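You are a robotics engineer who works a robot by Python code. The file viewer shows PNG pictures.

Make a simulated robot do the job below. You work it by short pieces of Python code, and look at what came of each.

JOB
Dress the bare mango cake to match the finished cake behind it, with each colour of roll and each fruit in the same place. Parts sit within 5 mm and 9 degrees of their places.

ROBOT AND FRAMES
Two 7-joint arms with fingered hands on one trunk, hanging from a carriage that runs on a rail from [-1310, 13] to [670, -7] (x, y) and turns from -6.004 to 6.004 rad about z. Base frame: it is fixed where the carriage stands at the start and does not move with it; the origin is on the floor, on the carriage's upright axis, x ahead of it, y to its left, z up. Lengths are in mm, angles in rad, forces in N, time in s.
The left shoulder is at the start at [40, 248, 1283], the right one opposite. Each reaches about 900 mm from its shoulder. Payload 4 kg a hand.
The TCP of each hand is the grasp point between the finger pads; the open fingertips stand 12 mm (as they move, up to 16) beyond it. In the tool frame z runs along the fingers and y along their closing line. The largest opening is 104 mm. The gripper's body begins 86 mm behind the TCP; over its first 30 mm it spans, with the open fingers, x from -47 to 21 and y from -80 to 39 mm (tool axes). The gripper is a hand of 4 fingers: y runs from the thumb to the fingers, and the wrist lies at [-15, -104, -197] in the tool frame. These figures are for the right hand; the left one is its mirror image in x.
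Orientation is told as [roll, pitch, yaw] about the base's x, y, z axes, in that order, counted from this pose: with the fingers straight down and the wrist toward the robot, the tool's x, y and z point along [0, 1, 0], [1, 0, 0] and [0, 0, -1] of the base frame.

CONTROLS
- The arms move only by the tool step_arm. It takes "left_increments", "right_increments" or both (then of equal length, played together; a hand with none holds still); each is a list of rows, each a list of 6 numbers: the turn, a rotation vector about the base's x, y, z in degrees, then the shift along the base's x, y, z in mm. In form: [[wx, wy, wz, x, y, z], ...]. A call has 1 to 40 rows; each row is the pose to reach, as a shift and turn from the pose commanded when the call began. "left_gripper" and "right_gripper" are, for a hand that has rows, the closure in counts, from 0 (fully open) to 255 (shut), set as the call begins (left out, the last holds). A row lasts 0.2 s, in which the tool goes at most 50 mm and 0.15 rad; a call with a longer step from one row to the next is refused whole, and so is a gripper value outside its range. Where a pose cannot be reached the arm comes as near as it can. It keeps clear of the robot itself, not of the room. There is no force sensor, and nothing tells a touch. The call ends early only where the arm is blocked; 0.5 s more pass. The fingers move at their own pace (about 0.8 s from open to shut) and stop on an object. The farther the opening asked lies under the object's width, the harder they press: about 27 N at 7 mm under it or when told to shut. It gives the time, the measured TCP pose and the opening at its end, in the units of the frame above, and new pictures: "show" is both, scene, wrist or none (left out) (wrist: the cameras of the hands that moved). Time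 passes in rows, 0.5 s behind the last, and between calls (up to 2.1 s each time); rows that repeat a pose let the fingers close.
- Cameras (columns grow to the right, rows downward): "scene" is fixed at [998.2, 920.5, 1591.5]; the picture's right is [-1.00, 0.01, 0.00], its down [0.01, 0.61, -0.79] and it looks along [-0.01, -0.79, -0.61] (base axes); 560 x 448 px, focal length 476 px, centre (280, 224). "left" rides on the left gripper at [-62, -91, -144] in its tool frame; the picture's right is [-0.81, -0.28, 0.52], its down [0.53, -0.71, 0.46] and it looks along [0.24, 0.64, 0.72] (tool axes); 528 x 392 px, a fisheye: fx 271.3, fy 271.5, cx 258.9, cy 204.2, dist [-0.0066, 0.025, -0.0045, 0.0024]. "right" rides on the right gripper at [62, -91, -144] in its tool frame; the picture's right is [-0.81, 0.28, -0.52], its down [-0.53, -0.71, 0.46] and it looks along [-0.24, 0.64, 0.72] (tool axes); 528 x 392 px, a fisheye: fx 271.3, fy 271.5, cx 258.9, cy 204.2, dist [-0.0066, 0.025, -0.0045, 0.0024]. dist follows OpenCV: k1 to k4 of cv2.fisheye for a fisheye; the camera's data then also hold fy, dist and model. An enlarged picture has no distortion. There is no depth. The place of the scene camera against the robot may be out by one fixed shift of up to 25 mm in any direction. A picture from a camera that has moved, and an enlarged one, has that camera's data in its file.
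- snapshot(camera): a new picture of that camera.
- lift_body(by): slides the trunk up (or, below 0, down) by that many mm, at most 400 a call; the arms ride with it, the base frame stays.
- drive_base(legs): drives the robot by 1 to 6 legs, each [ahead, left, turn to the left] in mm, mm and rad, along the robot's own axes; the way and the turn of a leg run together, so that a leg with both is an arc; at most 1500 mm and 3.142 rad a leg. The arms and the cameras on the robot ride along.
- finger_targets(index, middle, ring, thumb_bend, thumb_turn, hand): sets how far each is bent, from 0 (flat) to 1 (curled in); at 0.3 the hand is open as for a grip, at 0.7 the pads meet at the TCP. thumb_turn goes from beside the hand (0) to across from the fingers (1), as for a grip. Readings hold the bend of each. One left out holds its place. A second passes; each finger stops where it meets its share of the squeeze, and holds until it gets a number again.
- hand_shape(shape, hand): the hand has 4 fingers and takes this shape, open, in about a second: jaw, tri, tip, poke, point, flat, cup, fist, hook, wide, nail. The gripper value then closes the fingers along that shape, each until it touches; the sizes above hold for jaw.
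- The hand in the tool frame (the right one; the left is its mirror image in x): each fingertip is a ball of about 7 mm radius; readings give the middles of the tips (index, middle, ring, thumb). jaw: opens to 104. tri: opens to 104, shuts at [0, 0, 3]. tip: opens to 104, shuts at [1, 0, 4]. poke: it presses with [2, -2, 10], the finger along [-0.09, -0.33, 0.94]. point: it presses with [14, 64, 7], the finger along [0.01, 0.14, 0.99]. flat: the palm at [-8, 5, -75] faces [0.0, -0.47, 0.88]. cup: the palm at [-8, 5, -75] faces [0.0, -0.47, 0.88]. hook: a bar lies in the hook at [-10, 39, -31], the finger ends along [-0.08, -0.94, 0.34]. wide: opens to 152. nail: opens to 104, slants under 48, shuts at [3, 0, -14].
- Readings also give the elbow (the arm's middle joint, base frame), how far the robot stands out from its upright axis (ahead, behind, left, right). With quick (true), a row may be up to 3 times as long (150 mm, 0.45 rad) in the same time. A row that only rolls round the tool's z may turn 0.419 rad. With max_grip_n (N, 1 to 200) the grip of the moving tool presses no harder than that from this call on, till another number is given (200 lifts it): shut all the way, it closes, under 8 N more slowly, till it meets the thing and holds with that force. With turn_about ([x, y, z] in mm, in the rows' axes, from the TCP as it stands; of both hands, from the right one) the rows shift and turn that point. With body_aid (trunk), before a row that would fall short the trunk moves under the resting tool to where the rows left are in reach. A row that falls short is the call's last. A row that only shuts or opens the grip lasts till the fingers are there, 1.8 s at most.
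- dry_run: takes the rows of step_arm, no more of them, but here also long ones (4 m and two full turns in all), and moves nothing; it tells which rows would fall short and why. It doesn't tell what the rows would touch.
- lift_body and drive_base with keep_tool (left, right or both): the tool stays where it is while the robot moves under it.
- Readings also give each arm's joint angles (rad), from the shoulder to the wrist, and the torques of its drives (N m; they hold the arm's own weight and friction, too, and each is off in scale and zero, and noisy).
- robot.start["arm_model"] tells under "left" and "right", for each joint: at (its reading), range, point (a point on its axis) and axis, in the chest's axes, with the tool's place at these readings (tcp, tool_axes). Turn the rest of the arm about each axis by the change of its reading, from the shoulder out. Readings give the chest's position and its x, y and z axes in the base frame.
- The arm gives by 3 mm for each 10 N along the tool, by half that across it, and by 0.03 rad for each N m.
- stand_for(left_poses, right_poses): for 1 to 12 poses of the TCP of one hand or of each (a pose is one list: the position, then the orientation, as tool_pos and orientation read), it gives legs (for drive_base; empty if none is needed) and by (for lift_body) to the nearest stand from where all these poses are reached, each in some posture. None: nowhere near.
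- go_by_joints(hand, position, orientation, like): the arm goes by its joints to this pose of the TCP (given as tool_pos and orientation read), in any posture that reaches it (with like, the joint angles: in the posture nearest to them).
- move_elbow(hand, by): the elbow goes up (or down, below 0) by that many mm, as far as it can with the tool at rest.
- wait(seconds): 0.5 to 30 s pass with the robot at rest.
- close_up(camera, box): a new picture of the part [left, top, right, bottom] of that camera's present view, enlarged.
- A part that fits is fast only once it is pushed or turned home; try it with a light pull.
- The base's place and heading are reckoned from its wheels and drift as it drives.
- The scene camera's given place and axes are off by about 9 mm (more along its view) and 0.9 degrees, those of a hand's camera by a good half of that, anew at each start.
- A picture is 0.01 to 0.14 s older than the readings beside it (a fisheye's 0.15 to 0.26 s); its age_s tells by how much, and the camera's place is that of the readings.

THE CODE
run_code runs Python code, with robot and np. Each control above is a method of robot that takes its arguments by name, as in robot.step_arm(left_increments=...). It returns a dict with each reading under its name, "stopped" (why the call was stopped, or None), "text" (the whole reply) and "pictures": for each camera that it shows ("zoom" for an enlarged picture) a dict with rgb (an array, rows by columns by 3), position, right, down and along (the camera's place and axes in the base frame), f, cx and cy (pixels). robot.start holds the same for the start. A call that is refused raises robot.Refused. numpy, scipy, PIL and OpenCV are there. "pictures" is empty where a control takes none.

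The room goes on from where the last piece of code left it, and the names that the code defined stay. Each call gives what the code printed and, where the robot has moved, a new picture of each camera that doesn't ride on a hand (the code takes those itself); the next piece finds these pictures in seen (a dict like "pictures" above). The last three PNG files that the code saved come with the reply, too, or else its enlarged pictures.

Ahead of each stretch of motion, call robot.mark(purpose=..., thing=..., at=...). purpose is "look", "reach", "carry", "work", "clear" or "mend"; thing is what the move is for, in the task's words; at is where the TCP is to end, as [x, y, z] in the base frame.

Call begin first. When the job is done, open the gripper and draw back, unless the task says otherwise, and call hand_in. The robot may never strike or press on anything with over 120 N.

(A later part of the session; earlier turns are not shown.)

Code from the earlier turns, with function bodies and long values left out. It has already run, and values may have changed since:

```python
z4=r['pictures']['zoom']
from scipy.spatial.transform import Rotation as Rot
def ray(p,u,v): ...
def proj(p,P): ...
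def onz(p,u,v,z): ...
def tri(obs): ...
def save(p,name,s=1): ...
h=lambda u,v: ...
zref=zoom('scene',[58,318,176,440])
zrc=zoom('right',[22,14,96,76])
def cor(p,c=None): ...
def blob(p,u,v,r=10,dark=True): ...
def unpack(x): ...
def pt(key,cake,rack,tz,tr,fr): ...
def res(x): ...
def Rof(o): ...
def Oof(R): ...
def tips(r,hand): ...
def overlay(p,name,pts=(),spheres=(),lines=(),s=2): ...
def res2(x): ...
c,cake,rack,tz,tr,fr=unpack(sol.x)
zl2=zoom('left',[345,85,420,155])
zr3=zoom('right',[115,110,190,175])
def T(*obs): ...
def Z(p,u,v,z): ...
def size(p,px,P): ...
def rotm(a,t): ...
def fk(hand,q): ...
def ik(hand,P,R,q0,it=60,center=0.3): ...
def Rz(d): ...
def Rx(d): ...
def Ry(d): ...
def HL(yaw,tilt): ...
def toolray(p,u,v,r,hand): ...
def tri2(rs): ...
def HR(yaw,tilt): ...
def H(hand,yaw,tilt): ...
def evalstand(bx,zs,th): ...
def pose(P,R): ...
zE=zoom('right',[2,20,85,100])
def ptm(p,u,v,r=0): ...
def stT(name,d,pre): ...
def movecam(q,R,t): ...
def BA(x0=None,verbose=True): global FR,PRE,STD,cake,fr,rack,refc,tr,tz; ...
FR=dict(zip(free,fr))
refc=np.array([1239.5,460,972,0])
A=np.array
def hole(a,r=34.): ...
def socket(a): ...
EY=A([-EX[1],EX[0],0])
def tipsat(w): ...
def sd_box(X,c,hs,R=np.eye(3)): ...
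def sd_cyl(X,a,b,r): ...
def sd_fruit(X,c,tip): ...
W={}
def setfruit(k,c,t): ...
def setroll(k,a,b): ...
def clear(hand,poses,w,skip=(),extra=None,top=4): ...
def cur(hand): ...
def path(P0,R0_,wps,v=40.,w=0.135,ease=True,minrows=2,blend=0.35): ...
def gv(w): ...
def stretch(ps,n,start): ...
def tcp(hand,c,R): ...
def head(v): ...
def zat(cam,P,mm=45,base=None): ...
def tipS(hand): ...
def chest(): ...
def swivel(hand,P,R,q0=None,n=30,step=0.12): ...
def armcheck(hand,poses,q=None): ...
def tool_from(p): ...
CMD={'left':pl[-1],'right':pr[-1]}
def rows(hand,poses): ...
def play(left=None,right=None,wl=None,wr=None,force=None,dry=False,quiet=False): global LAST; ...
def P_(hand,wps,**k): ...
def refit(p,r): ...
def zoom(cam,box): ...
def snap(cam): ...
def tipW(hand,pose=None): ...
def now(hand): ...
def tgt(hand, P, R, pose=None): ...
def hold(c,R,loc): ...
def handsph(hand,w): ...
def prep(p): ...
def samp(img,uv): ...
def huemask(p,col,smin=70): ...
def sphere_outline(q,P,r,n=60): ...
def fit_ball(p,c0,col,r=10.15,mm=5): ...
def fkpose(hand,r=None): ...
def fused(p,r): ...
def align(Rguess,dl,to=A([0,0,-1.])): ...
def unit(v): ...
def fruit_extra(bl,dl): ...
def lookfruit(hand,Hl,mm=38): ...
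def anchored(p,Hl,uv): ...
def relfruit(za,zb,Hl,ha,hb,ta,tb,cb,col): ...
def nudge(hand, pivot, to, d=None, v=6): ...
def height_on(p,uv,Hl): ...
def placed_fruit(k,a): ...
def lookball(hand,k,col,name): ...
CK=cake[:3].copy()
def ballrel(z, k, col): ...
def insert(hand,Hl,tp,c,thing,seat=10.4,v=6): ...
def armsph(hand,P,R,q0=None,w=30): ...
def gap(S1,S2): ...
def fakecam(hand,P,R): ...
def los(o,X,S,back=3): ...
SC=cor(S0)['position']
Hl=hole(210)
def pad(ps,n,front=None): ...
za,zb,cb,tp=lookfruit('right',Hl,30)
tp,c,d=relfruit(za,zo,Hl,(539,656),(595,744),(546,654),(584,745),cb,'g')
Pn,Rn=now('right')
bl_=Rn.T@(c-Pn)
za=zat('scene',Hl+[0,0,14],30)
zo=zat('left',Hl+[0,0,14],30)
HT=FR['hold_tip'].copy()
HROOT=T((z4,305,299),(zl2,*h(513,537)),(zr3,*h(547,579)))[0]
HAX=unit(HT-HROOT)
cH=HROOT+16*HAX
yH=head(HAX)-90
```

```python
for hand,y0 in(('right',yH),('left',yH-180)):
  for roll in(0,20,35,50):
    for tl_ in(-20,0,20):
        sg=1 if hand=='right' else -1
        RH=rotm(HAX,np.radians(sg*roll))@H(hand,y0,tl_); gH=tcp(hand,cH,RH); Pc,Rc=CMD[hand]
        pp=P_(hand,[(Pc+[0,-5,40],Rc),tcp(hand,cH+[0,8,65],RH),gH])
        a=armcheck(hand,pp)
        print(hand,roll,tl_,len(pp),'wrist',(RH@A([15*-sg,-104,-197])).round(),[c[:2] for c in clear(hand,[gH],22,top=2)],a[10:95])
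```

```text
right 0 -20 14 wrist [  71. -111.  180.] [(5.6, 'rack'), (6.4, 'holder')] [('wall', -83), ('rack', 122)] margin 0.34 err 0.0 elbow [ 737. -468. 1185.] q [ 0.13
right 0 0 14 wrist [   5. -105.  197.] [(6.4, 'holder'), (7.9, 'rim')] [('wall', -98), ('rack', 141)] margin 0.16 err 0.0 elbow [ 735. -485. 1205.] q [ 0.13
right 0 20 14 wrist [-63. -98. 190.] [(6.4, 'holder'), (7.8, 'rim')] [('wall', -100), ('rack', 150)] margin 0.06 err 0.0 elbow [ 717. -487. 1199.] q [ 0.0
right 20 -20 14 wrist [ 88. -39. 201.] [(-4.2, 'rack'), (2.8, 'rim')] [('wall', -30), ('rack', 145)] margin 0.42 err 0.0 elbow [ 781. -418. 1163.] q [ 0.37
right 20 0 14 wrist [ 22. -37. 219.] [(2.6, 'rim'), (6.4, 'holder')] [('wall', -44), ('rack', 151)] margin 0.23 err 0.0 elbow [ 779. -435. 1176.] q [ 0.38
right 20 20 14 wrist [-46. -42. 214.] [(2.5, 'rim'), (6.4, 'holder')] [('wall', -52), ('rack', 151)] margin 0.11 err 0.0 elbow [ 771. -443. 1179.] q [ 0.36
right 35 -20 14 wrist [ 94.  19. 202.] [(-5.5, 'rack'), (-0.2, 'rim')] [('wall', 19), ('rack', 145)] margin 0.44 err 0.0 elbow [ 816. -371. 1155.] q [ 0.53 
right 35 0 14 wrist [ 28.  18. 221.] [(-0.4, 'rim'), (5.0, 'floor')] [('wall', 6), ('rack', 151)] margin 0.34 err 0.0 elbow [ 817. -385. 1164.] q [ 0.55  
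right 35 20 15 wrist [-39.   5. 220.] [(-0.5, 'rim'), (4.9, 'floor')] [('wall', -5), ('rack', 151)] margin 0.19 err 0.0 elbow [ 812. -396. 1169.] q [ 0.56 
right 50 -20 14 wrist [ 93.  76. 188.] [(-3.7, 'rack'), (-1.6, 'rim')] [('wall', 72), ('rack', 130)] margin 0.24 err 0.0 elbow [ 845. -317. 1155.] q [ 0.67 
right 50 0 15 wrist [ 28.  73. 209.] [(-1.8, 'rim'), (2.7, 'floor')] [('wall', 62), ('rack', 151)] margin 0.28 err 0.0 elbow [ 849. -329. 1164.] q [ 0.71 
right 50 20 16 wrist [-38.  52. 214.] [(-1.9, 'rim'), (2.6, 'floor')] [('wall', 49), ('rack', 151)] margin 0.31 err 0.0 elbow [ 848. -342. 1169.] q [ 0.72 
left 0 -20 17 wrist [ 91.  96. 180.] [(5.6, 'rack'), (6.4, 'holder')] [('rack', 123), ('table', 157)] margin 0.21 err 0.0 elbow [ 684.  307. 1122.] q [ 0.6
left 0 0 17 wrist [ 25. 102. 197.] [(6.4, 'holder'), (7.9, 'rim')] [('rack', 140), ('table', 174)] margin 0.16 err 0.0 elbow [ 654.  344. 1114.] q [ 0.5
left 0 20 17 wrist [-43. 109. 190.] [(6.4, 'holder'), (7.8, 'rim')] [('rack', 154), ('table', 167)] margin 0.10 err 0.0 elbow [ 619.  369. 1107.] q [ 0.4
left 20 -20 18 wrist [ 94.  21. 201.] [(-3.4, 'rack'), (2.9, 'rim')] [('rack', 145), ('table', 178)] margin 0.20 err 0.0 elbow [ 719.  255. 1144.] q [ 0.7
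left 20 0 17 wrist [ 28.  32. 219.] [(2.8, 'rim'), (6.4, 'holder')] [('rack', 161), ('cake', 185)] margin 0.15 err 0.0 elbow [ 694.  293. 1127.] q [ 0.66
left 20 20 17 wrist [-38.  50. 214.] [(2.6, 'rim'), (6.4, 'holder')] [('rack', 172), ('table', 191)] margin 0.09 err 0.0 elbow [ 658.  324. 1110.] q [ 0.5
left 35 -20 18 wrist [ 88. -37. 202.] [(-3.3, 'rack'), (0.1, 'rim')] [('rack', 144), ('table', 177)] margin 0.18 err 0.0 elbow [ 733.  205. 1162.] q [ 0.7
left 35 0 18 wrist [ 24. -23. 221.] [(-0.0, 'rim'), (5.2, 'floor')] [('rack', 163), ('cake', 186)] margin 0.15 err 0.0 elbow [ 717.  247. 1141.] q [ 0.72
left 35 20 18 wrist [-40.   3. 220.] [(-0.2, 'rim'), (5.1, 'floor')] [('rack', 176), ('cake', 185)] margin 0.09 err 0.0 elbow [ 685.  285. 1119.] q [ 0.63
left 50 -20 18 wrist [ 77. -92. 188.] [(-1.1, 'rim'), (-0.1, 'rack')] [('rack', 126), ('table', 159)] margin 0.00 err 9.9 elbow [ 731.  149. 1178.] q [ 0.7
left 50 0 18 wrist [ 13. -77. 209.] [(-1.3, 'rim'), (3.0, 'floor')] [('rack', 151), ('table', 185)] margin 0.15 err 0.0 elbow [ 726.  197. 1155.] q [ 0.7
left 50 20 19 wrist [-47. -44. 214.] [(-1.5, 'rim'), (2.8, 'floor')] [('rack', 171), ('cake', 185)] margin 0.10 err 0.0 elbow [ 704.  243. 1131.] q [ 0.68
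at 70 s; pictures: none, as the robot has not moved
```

```python
RH=rotm(HAX,np.radians(22))@HR(yH,3); gH=tcp('right',cH,RH); upH=-RH[:,2]; Pc,Rc=CMD['right']
mid=tcp('right',[850,75,985],Rot.from_matrix([RH,RH,Rc]).mean().as_matrix())
p1=P_('right',[(Pc+[0,-5,40],Rc),mid]); print(armcheck('right',p1),play(right=p1,dry=True)['text'][:40]); qm=armcheck.q.copy()
p2=path(*mid,[(gH[0]+55*upH,RH),(gH[0]+14*upH,RH)])
for q,e,m,pw in swivel('right',*mid,q0=qm)[::2]:
    if pw[3][2]<1150: print('  elbow',pw[3].round(),armcheck('right',p2+[gH],q=q))
print(clear('right',p1+p2,27),clear('right',[gH],24))
hp=RH.T@HAX; print('pin dir in right tool',hp)
```

```text
arm clear [('wall', 51), ('rack', 151)] margin 0.44 err 0.0 elbow [ 827. -340. 1148.] q [ 0.56  0.58 -1.08  2.07  0.91 -1.31  0.06] every row is in reach
right fingertips a
  elbow [ 813. -335. 1135.] arm clear [('wall', -39), ('rack', 164)] margin 0.25 err 0.0 elbow [ 773. -430. 1167.] q [ 0.34  0.86 -1.18  2.19  0.66 -1.19 -0.19]
  elbow [ 783. -321. 1110.] arm clear [('wall', -36), ('rack', 164)] margin 0.25 err 0.0 elbow [ 745. -427. 1148.] q [ 0.2   0.81 -1.03  2.19  0.63 -1.25 -0.28]
  elbow [ 751. -303. 1089.] arm clear [('wall', -28), ('rack', 164)] margin 0.25 err 0.0 elbow [ 715. -420. 1130.] q [ 0.06  0.75 -0.88  2.19  0.59 -1.31 -0.37]
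  elbow [ 719. -279. 1073.] arm clear [('wall', -16), ('table', 156)] margin 0.25 err 0.0 elbow [ 682. -407. 1112.] q [-0.06  0.66 -0.75  2.19  0.54 -1.38 -0.48]
  elbow [ 686. -252. 1063.] arm clear [('wall', 2), ('table', 158)] margin 0.25 err 0.0 elbow [ 647. -389. 1097.] q [-0.16  0.55 -0.63  2.19  0.48 -1.44 -0.59]
  elbow [ 654. -221. 1058.] arm clear [('wall', 26), ('rack', 164)] margin 0.25 err 0.0 elbow [ 613. -365. 1085.] q [-0.25  0.44 -0.53  2.19  0.41 -1.49 -0.71]
  elbow [ 626. -187. 1060.] arm clear [('wall', 54), ('rack', 164)] margin 0.21 err 0.0 elbow [ 582. -337. 1077.] q [-0.32  0.31 -0.44  2.19  0.34 -1.54 -0.83]
  elbow [ 600. -153. 1068.] arm clear [('wall', 84), ('rack', 164)] margin 0.18 err 0.0 elbow [ 555. -307. 1074.] q [-0.37  0.19 -0.37  2.19  0.27 -1.58 -0.94]
  elbow [ 578. -118. 1082.] arm clear [('wall', 113), ('rack', 164)] margin 0.11 err 0.0 elbow [ 533. -277. 1074.] q [-0.41  0.08 -0.31  2.19  0.2  -1.6  -1.05]
[(12.9, 'holder', 'row14', 's1'), (14.5, 'rim', 'row14', 's0'), (15.0, 'oT', 'row14', 's0'), (16.5, 'pgF', 'row0', 's0')] [(1.8, 'rim', 'row0', 's0'), (7.4, 'holder', 'row0', 's1'), (7.5, 'floor', 'row0', 's0'), (9.7, 'oT', 'row0', 's0')]
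pin dir in right tool [ 0.88 -0.   -0.47]
at 70 s; pictures: scene
```

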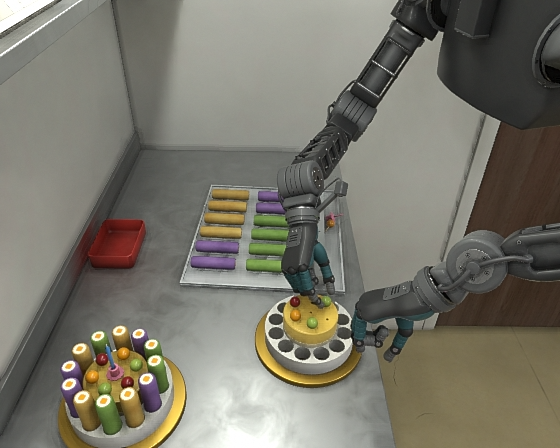

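```python
Hr=A([refc[0],refc[1],CK[2]])
print('cup top',T((zref,*h(532,364)),(zE,*h(600,806)),(zrc,*h(970,77)))[0]-Hr,height_on(zref,h(532,364),Hr),'dia',size(zref,73/2,Hr+[0,0,19]),'flange',size(zref,128/2,Hr+[0,0,4]),height_on(zref,h(547,405),Hr))
print('candle top',T((zref,*h(487,213)),(zE,*h(568,707)))[0]-Hr,'dia',size(zref,29/2,Hr+[0,0,40]),'cup bore',size(zref,45/2,Hr+[0,0,19]))
print('candle in rack',FR['candle_tip'],rack[:3]-7*rack[4]*EY)
zq=zoom('scene',[92,342,138,388]); save(zq,'a.png',2); zq2=zoom('scene',[300,175,360,235]); save(zq2,'b.png',2)
```

```text
cup top [ 0.62  0.29 21.21] [ 0.19  0.1  20.33] dia 15.815356572651314 flange 28.062035566914016 [-0.16 -0.09  5.5 ]
candle top [-0.03  0.17 71.56] dia 6.177824017681536 cup bore 9.749192407798756
candle in rack [ 859.22 -163.71  932.63] [ 859.39 -164.12  895.06]
at 70 s; pictures: a.png, b.png
```

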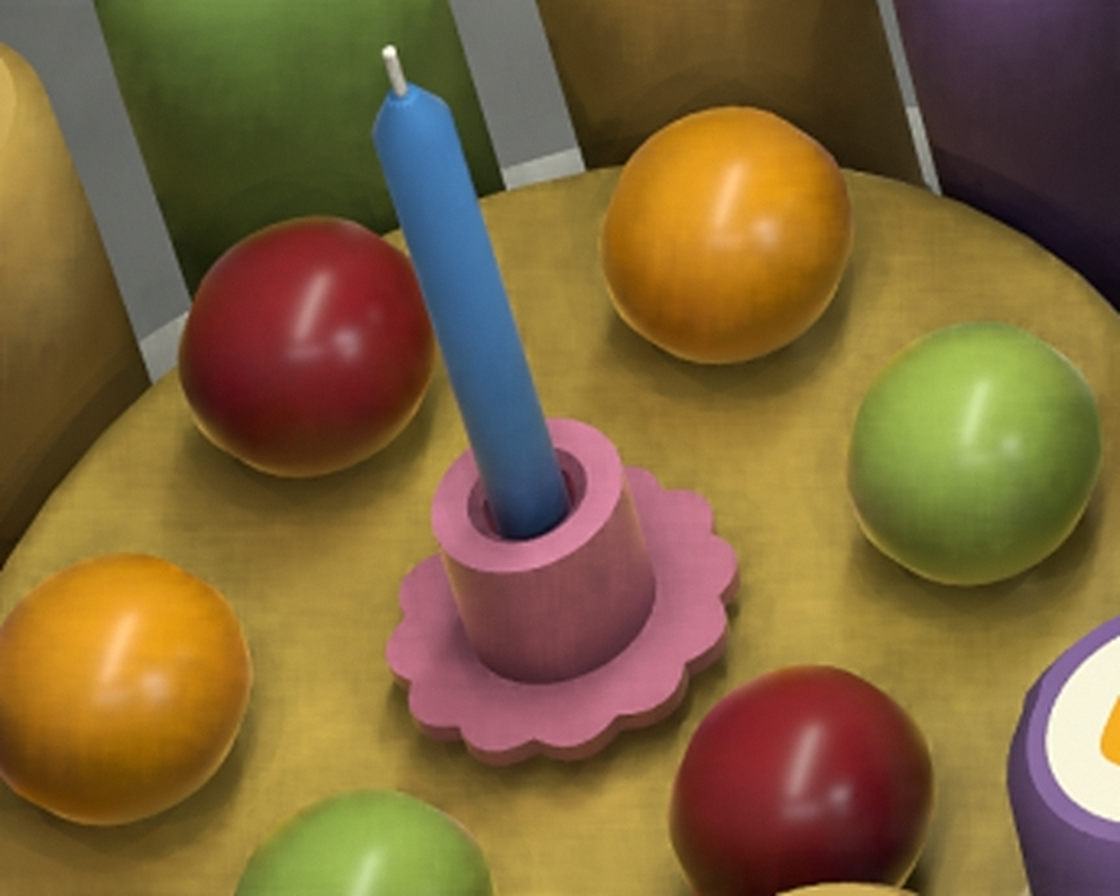

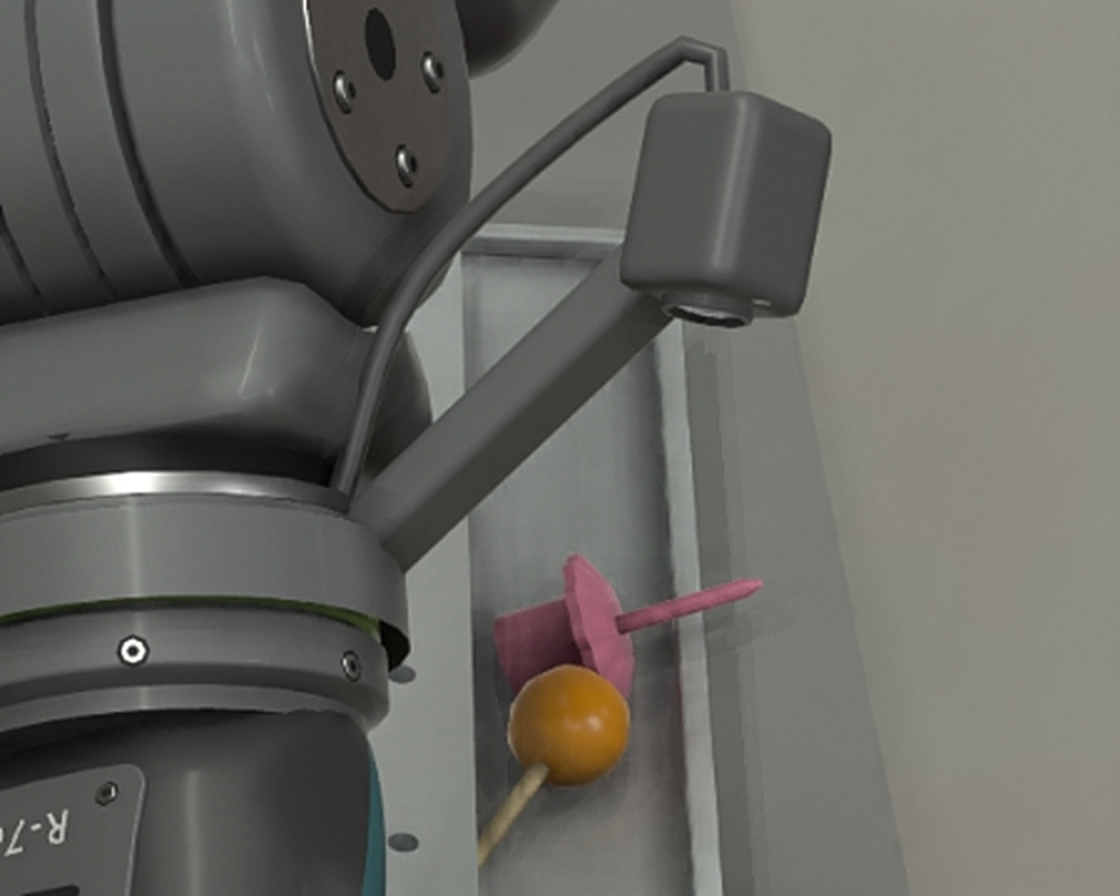

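```python
RH=HL(yH-180,10); gH=tcp('left',cH,RH); al_=RH.T@HAX; print('pin dir in left tool',al_)
QH=A([925,45,945.])                     # where the cup is pinched at the hand-over
RLo=HL(-90,40); ax=RLo@al_; print('pin dir at hand-over',ax); gLo=tcp('left',QH+30*ax,RLo)
RRo=HR(90,-45); gRo=tcp('right',QH,RRo); ar_=RRo.T@ax
Pc,Rc=CMD['right']; pr=P_('right',[(Pc+[0,-5,42],Rc),tcp('right',[915,150,995],HR(75,-40)),gRo]); print('R',len(pr),clear('right',pr,36,top=2),armcheck('right',pr)); qRo=armcheck.q.copy()
pl=P_('left',[tcp('left',[815,300,1010],HL(-40,12)),tcp('left',[800,60,985],HL(-80,10)),tcp('left',cH+[0,3,50],RH),tcp('left',cH+[0,0,13],RH)])
print('L',len(pl),clear('left',pl,27,top=2),clear('left',[gH],25,top=3),armcheck('left',pl+[gH])); qLh=armcheck.q.copy()
def gaps(pl,pr,qL=None,qR=None):
    gs=[]
    for a,b in zip(pl,pr):
        SL,qL,_,_=armsph('left',*a,q0=qL); SR,qR,_,_=armsph('right',*b,q0=qR); gs.append(round(gap(SL,SR)))
    return gs
n=len(pl)+5; pl2=pad(pl,n,front=CMD['left']); pr2=pad(pr,n); print(gaps(pl2,pr2))
p3=path(*gH,[tcp('left',cH+[-4,0,45],RH),(gLo[0]+20*ax+[0,0,3],RLo),gLo]); print('L2',armcheck('left',p3,q=qLh),gaps(p3,[gRo]*len(p3),qLh,qRo))
print(play(left=pl2+[gH]+p3,right=pr2+[gRo]*(len(p3)+1),dry=True)['text'][:200])
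for yaw in(90,105,120):
    Rp=align(HR(yaw,40),ar_); gp=tcp('right',CK+[0,0,44],Rp); p4=path(*gRo,[tcp('right',[930,150,1010],HR(yaw,-10)),tcp('right',CK+[0,-10,75],Rp),gp,tcp('right',CK+[0,0,26],Rp)])
    a=armcheck('right',p4,q=qRo); SR,_,_,_=armsph('right',*gp,q0=armcheck.q)
    print(yaw,a,[clear('right',[tcp('right',CK+[0,0,z],Rp)],24,top=1)[0][:2] for z in(14,22,26)],'scene los %.0f'%los(SC,CK,SR),play(right=pr+p4,dry=True)['text'][:60])
```

```text
pin dir in left tool [-0.82  0.   -0.57]
pin dir at hand-over [-1.   -0.   -0.09]
R 10 [(19.5, 'pgF', 'row0', 's0'), (20.8, 'prN', 'row0', 's42')] arm clear [('wall', 90), ('rack', 151)] margin 0.46 err 0.0 elbow [ 828. -301. 1135.] q [ 0.55  0.44 -0.81  1.32  1.66 -1.46 -0.58]
L 16 [(12.6, 'holder', 'row15', 's1'), (15.8, 'oT', 'row15', 's1')] [(7.8, 'rim', 'row0', 's0'), (7.9, 'holder', 'row0', 's1'), (7.9, 'oT', 'row0', 's1')] arm clear [('rack', 147), ('table', 174)] margin 0.09 err 0.0 elbow [ 642.  360. 1114.] q [ 0.55  0.32 -1.42  1.8   0.82 -0.94 -0.66]
[112, 124, 153, 186, 220, 236, 235, 234, 224, 205, 176, 150, 128, 110, 104, 104, 98, 100, 103, 106, 106]
L2 arm clear [('rack', 164), ('cake', 182)] margin 0.43 err 0.0 elbow [ 587.  444. 1140.] q [ 0.49  0.63 -1.33  2.04  0.38 -0.66 -0.64] [107, 102, 88, 69, 55, 41, 26, 14]
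every row is in reach
left fingertips at the last pose, as now bent (base frame): [[895.0, 24.0, 943.0], [869.0, 49.0, 989.0], [877.0, 52.0, 1005.0], [895.0, 67.0, 944.0]]
right fingertips at the last
90 arm clear [('wall', 88), ('cake', 161)] margin 0.35 err 0.0 elbow [ 822. -132. 1142.] q [ 0.72 -0.05 -1.44  1.45 -0.04 -1.03  0.08] [(-2.9, 'pgE'), (1.3, 'pgE'), (4.2, 'pgE')] scene los 7 every row is in reach
right fingertips at the last pose, as 
105 arm clear [('wall', 92), ('cake', 161)] margin 0.43 err 0.0 elbow [ 823. -159. 1133.] q [ 0.67  0.03 -1.35  1.51  0.16 -0.85 -0.29] [(-0.2, 'pgE'), (2.8, 'pgE'), (5.2, 'pgE')] scene los 10 every row is in reach
right fingertips at the last pose, as 
120 arm clear [('wall', 94), ('cake', 161)] margin 0.48 err 0.0 elbow [ 828. -175. 1133.] q [ 0.67  0.08 -1.28  1.5   0.51 -0.74 -0.76] [(3.0, 'prN'), (5.7, 'pgE'), (7.8, 'pgE')] scene los 14 every row is in reach
right fingertips at the last pose, as
at 70 s; pictures: scene
```

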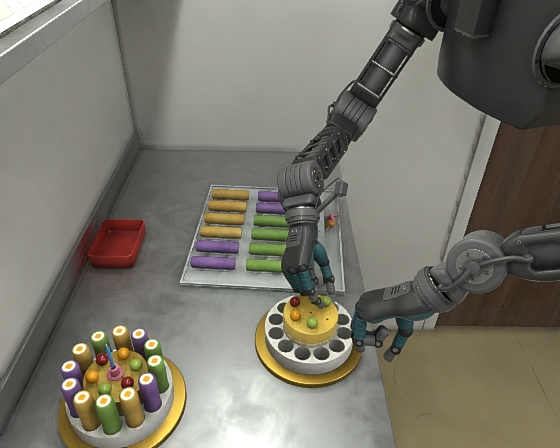

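```python
n=len(pl)+3; pl2=pad(pl,n,front=CMD['left']); pr2=pad(pr,n); print(min(gaps(pl2,pr2)))
robot.mark(purpose='reach',thing='candle holder',at=[float(x) for x in gH[0]])
r=play(left=pl2,right=pr2,wl=22,wr=28)
def holder_lines(O,a):
    u=unit(np.cross(a,[0.1,0.2,1])); v=np.cross(a,u); t=np.linspace(0,2*np.pi,40); c=lambda s,r_:O+s*a+r_*(np.outer(np.cos(t),u)+np.outer(np.sin(t),v))
    return [[O,O+26*a],c(-5,14),c(-19.5,8)]
def showholder(O,a,cams,mm=40,hands=('left',)):
    out=[]
    for cam,n in zip(cams,'abc'):
        z=zat(cam,O+3*a,mm); sp=[]
        for hd in hands: t=tipW(hd); sp+=[(t[0],7),(t[3],8)]
        overlay(z,n+'.png',spheres=sp,lines=holder_lines(O,a)); out.append(z)
    return out
zb,za=showholder(HROOT,HAX,('left','scene'))
```

```text
98
left t 74.5 err [ 0.16 -0.86  3.4 ] [0.24 0.12 0.19] w 22.2 tips [ 0.6 17.9  4. ] [ -0.4 -19.7   3.1] q [ 0.58  0.32 -1.43  1.84  0.82 -0.97 -0.62] elbow [ 651.  363. 1118.]
right t 74.5 err [-0.93 -1.4   0.2 ] [ 0.11 -0.25 -0.16] w 27.8 tips [ 0.4 22.3  4. ] [  0.3 -22.4   3. ] q [ 0.52  0.42 -0.76  1.33  1.61 -1.48 -0.58] elbow [ 823. -299. 1129.]
at 74 s; pictures: scene, a.png, b.png
```

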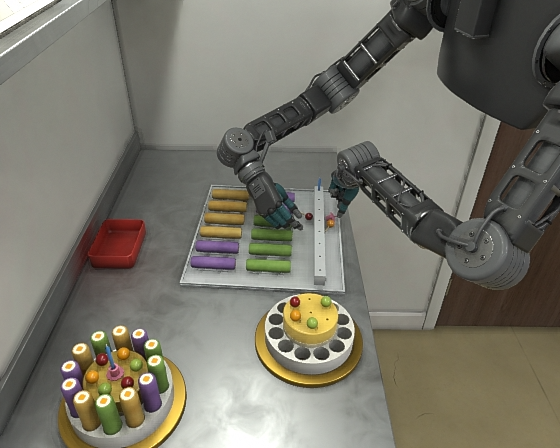

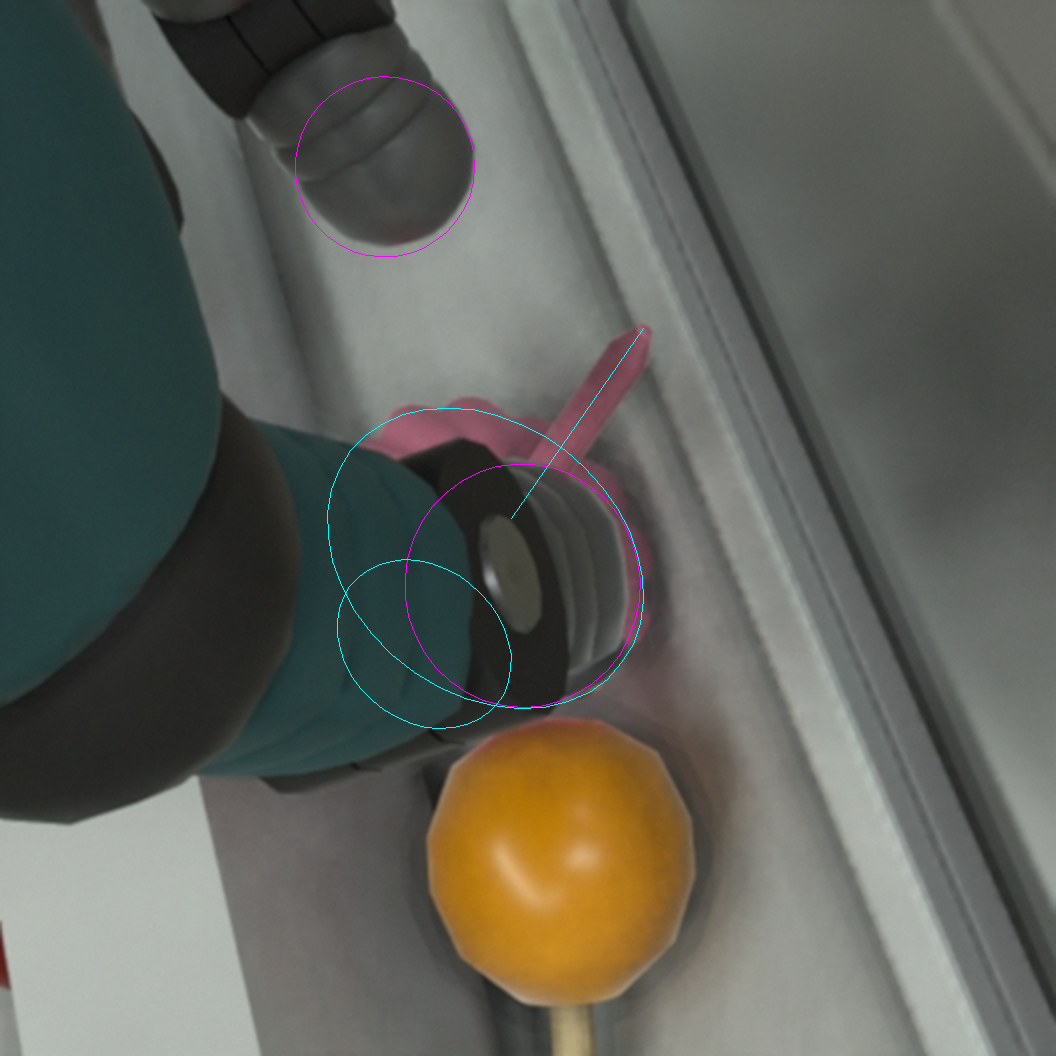

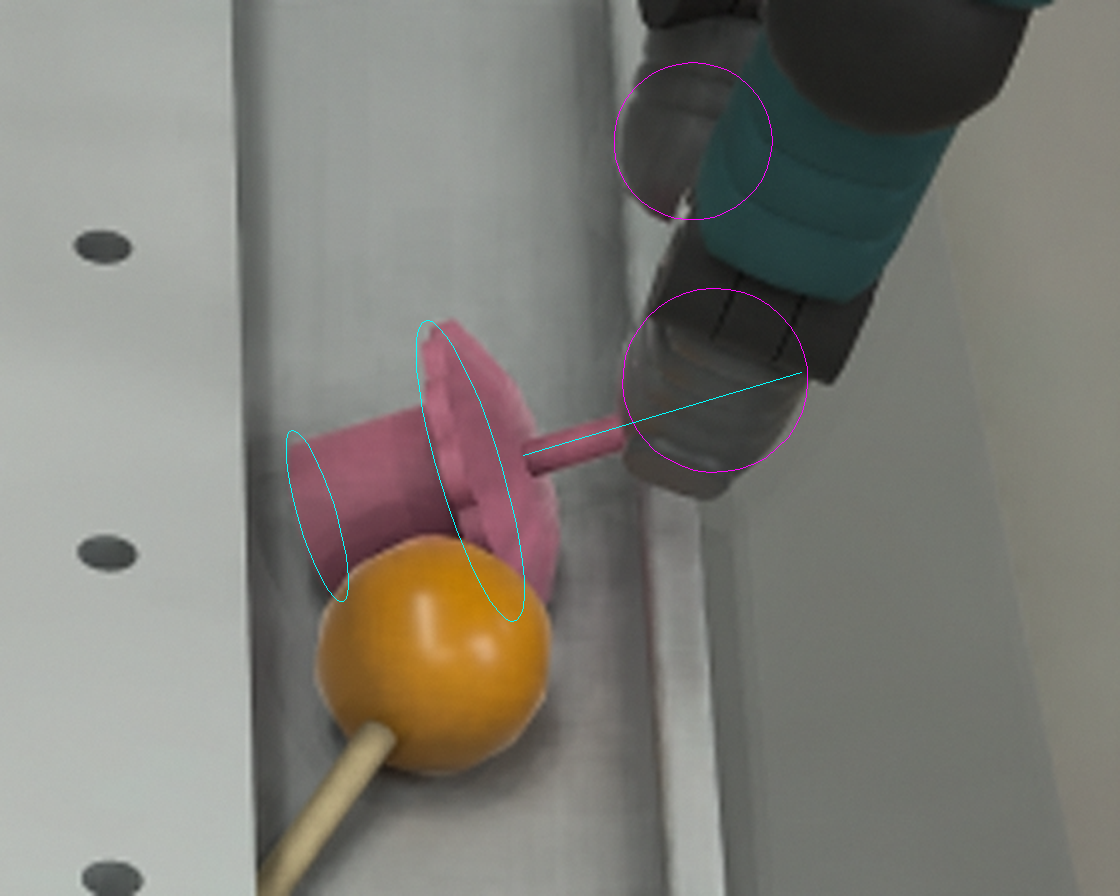

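```python
cH=HROOT+15*HAX; gH=hold(cH,RH,A([-0.3,-0.6,3.0]))
r=play(left=P_('left',[tgt('left',*gH)],v=7))
zb,za=showholder(HROOT,HAX,('left','scene'),mm=32); Pn,Rn=zb['tool']; print(Rn.T@(cH-Pn),Rn.T@HAX)
```

```text
left t 75.6 err [-0.24 -0.73  2.22] [-0.15  0.5   0.17] w 22.2 tips [ 0.6 17.9  4. ] [ -0.4 -19.7   3.1] q [ 0.56  0.32 -1.44  1.79  0.84 -0.92 -0.66] elbow [ 646.  358. 1116.]
[ 0.59 -0.98  2.79] [-0.82  0.01 -0.57]
at 76 s; pictures: scene, a.png, b.png
```

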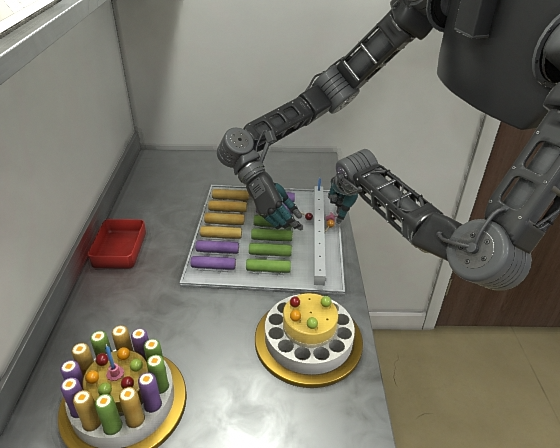

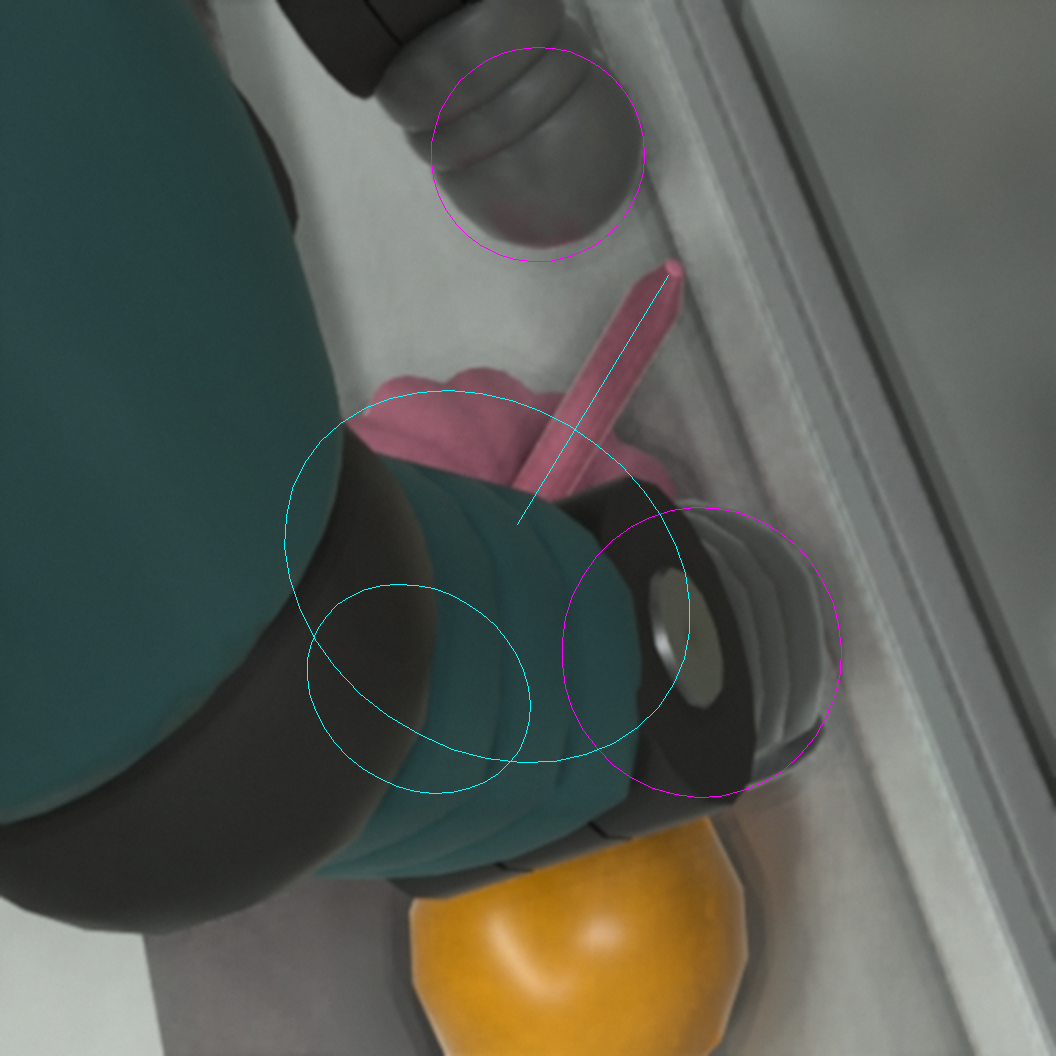

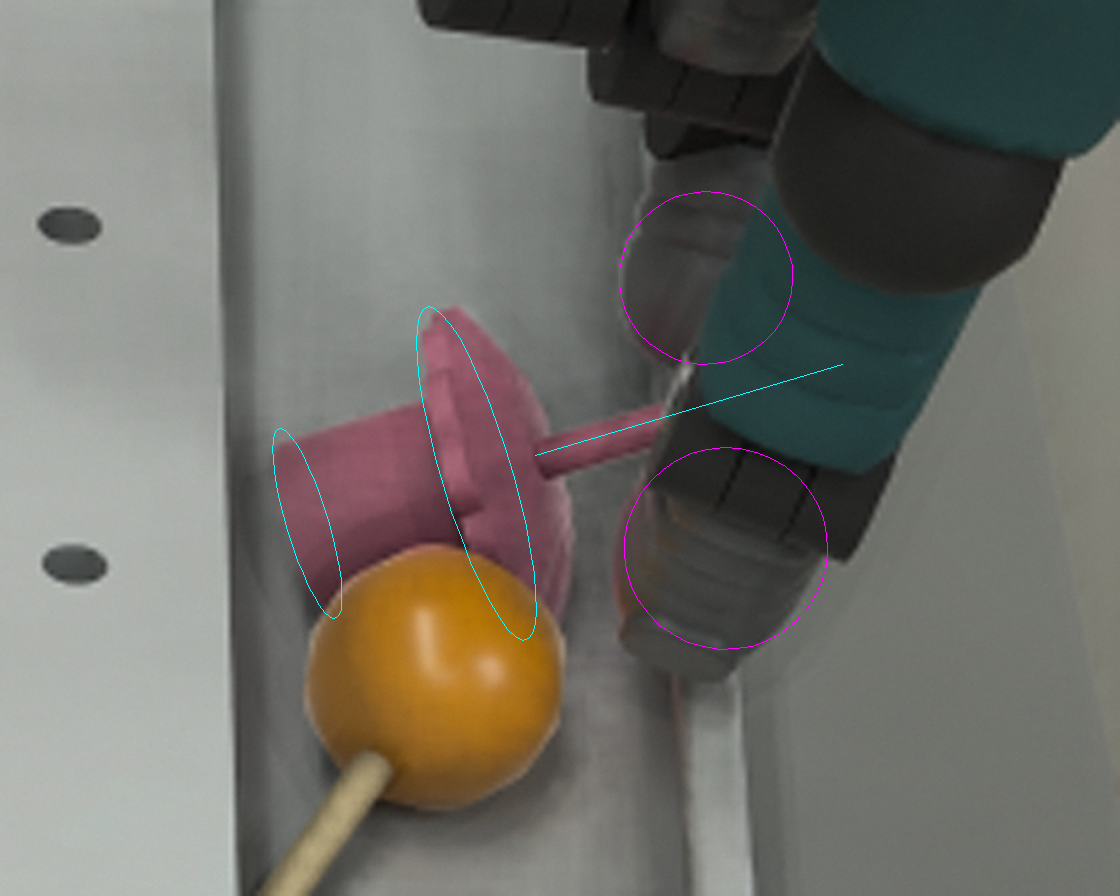

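```python
Ol_=Rn.T@(HROOT-Pn); al_=Rn.T@HAX
r=play(left=[CMD['left']],wl=0,force=6)
zb,za=showholder(HROOT,HAX,('left','scene'),mm=32)
```

```text
left t 76.9 err [-0.14 -0.73  2.42] [-0.15  0.5   0.17] w 0.0 tips [0.  5.9 4.3] [ 0.1 -6.2  2.5] q [ 0.57  0.32 -1.44  1.79  0.84 -0.92 -0.66] elbow [ 646.  358. 1116.]
at 77 s; pictures: scene, a.png, b.png
```

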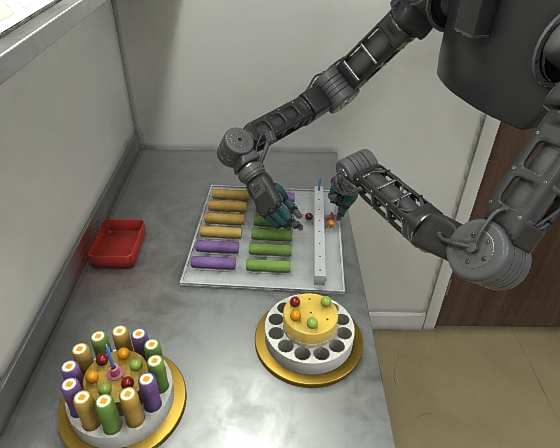

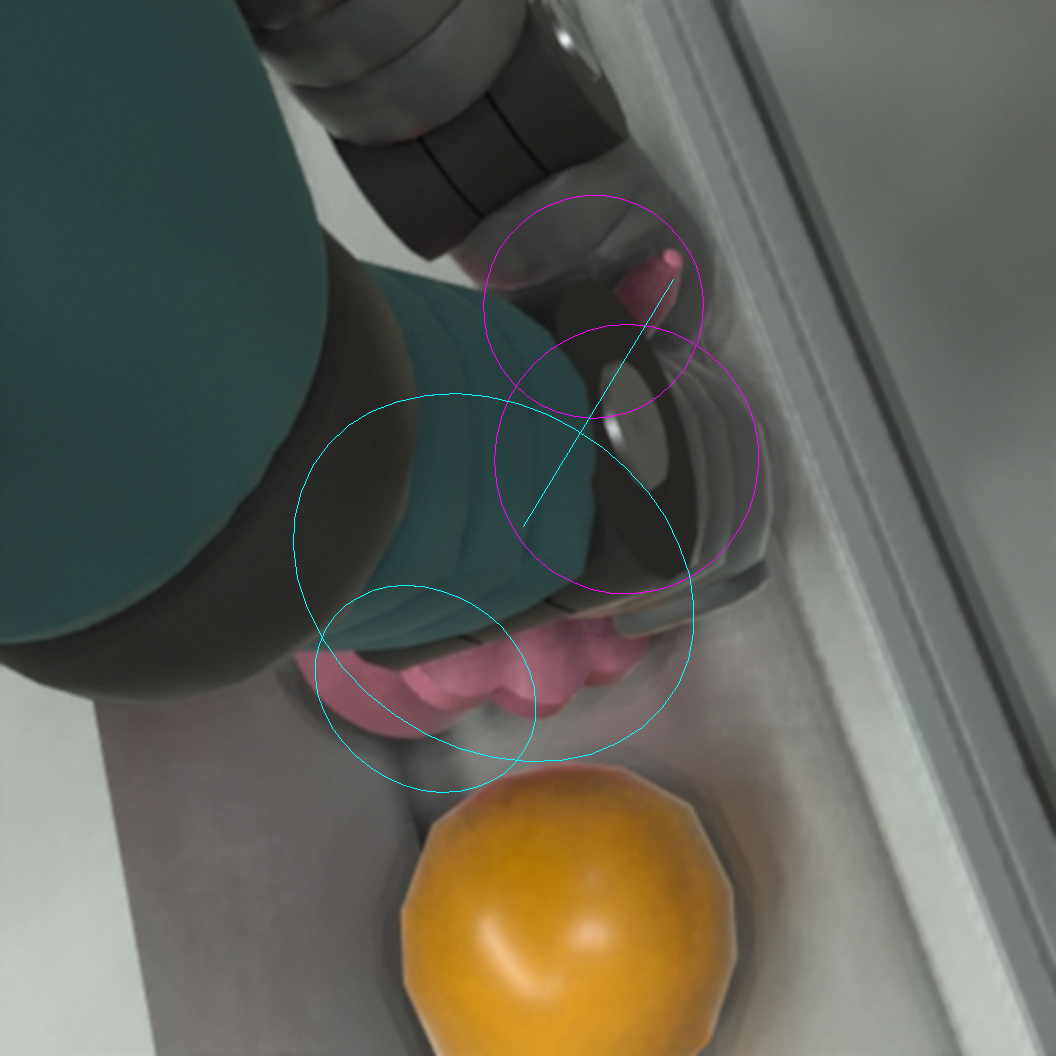

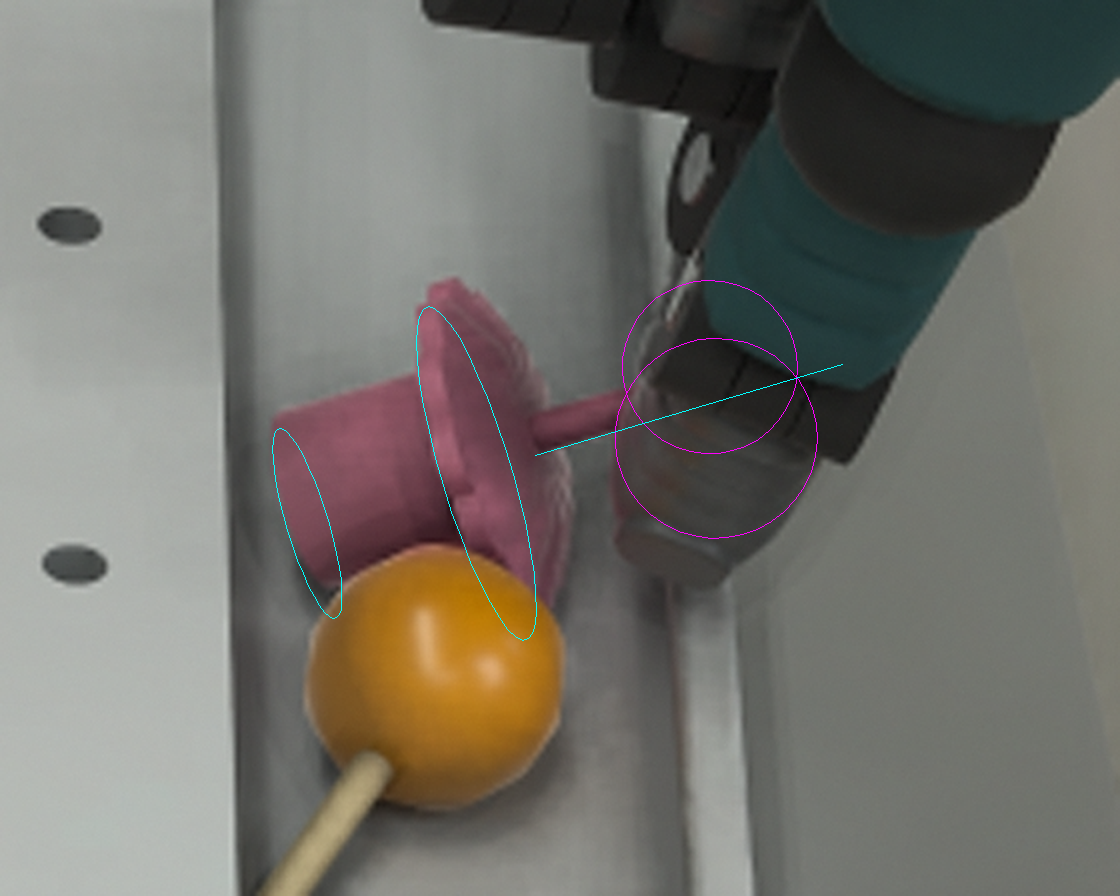

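```python
W.pop('holder'); Ol_=Ol_+[0,2.0,0]
QR=tipW('right')[[0,3]].mean(0); print(QR)
RLo=align(HL(-90,40),al_,unit([-1,0,-0.09])); ax=RLo@al_
gLo=hold(QR+14*ax,RLo,Ol_); Pc,Rc=CMD['left']
pl=[(Pc+[0,-0.5,z],Rc) for z in(3,10)]+path(Pc+[0,-0.5,10],Rc,[(Pc+[-2,0,45],Rc),(gLo[0]+24*ax,RLo)],v=28,w=0.11)
print(len(pl),clear('left',pl,8),gaps(pl,[CMD['right']]*len(pl)))
robot.mark(purpose='carry',thing='candle holder, to the right hand',at=[float(x) for x in gLo[0]])
r=play(left=pl)
Pn,Rn=now('left'); O=Pn+Rn@Ol_; a=Rn@al_
zb,zc_,za=showholder(O,a,('left','right','scene'),mm=42,hands=('left','right'))
```

```text
[924.02  44.84 945.67]
10 [(7.1, 'rim', 'row0', 's0'), (10.1, 'oT', 'row0', 's1'), (12.8, 'floor', 'row0', 's0'), (20.2, 'table', 'row0', 's0')] [101, 105, 106, 102, 89, 74, 61, 53, 43, 38]
left t 79.4 err [-0.4   0.73  0.41] [-0.2   0.27 -0.09] w 0.0 tips [-1.9  2.8  3.1] [ 1.3 -2.8  2. ] q [ 0.47  0.68 -1.35  2.1   0.34 -0.65 -0.61] elbow [ 576.  451. 1143.]
at 79 s; pictures: scene, a.png, b.png, c.png
```

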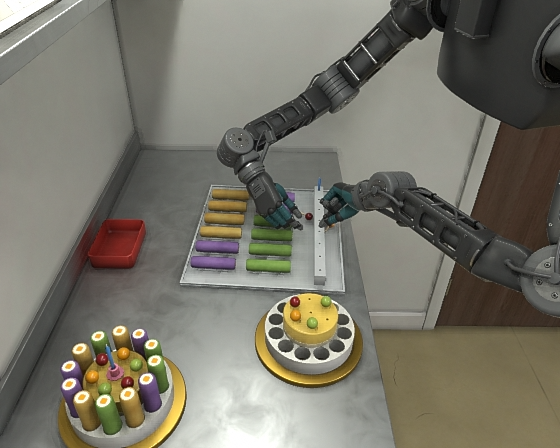

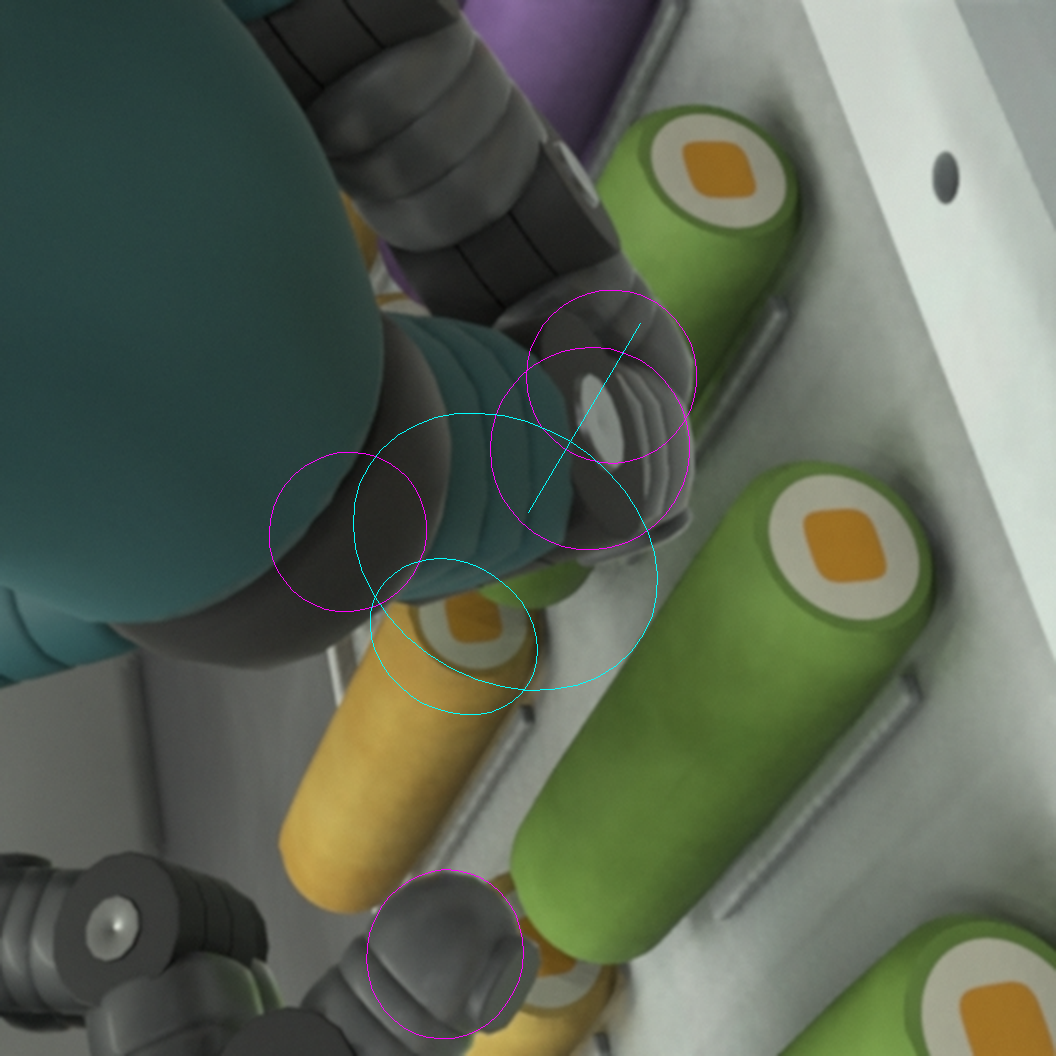

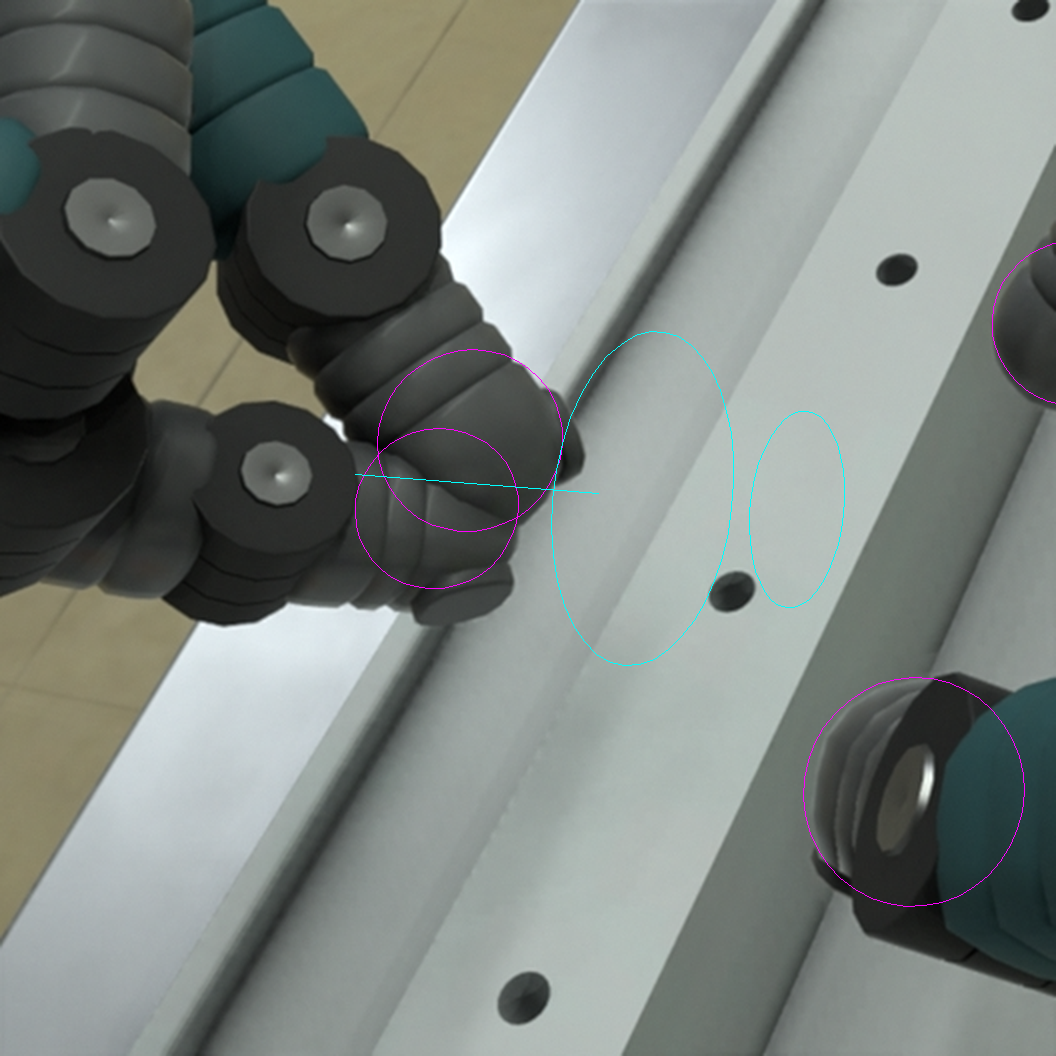

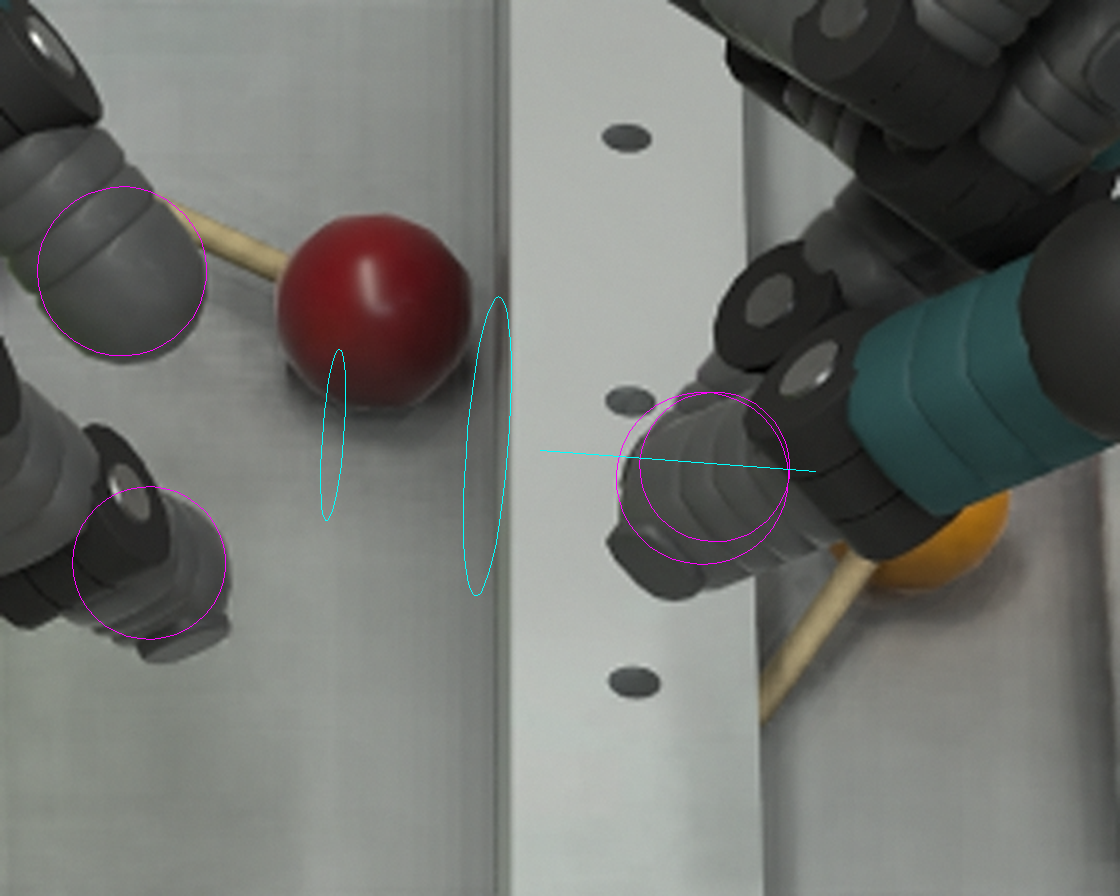

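```python
za=zoom('scene',[280,165,400,265]); save(za,'a.png',2)
La=snap('left'); Ra=snap('right'); save(La,'b.png',2); save(Ra,'c.png',2)
```

```text
at 79 s; pictures: a.png, b.png, c.png
```

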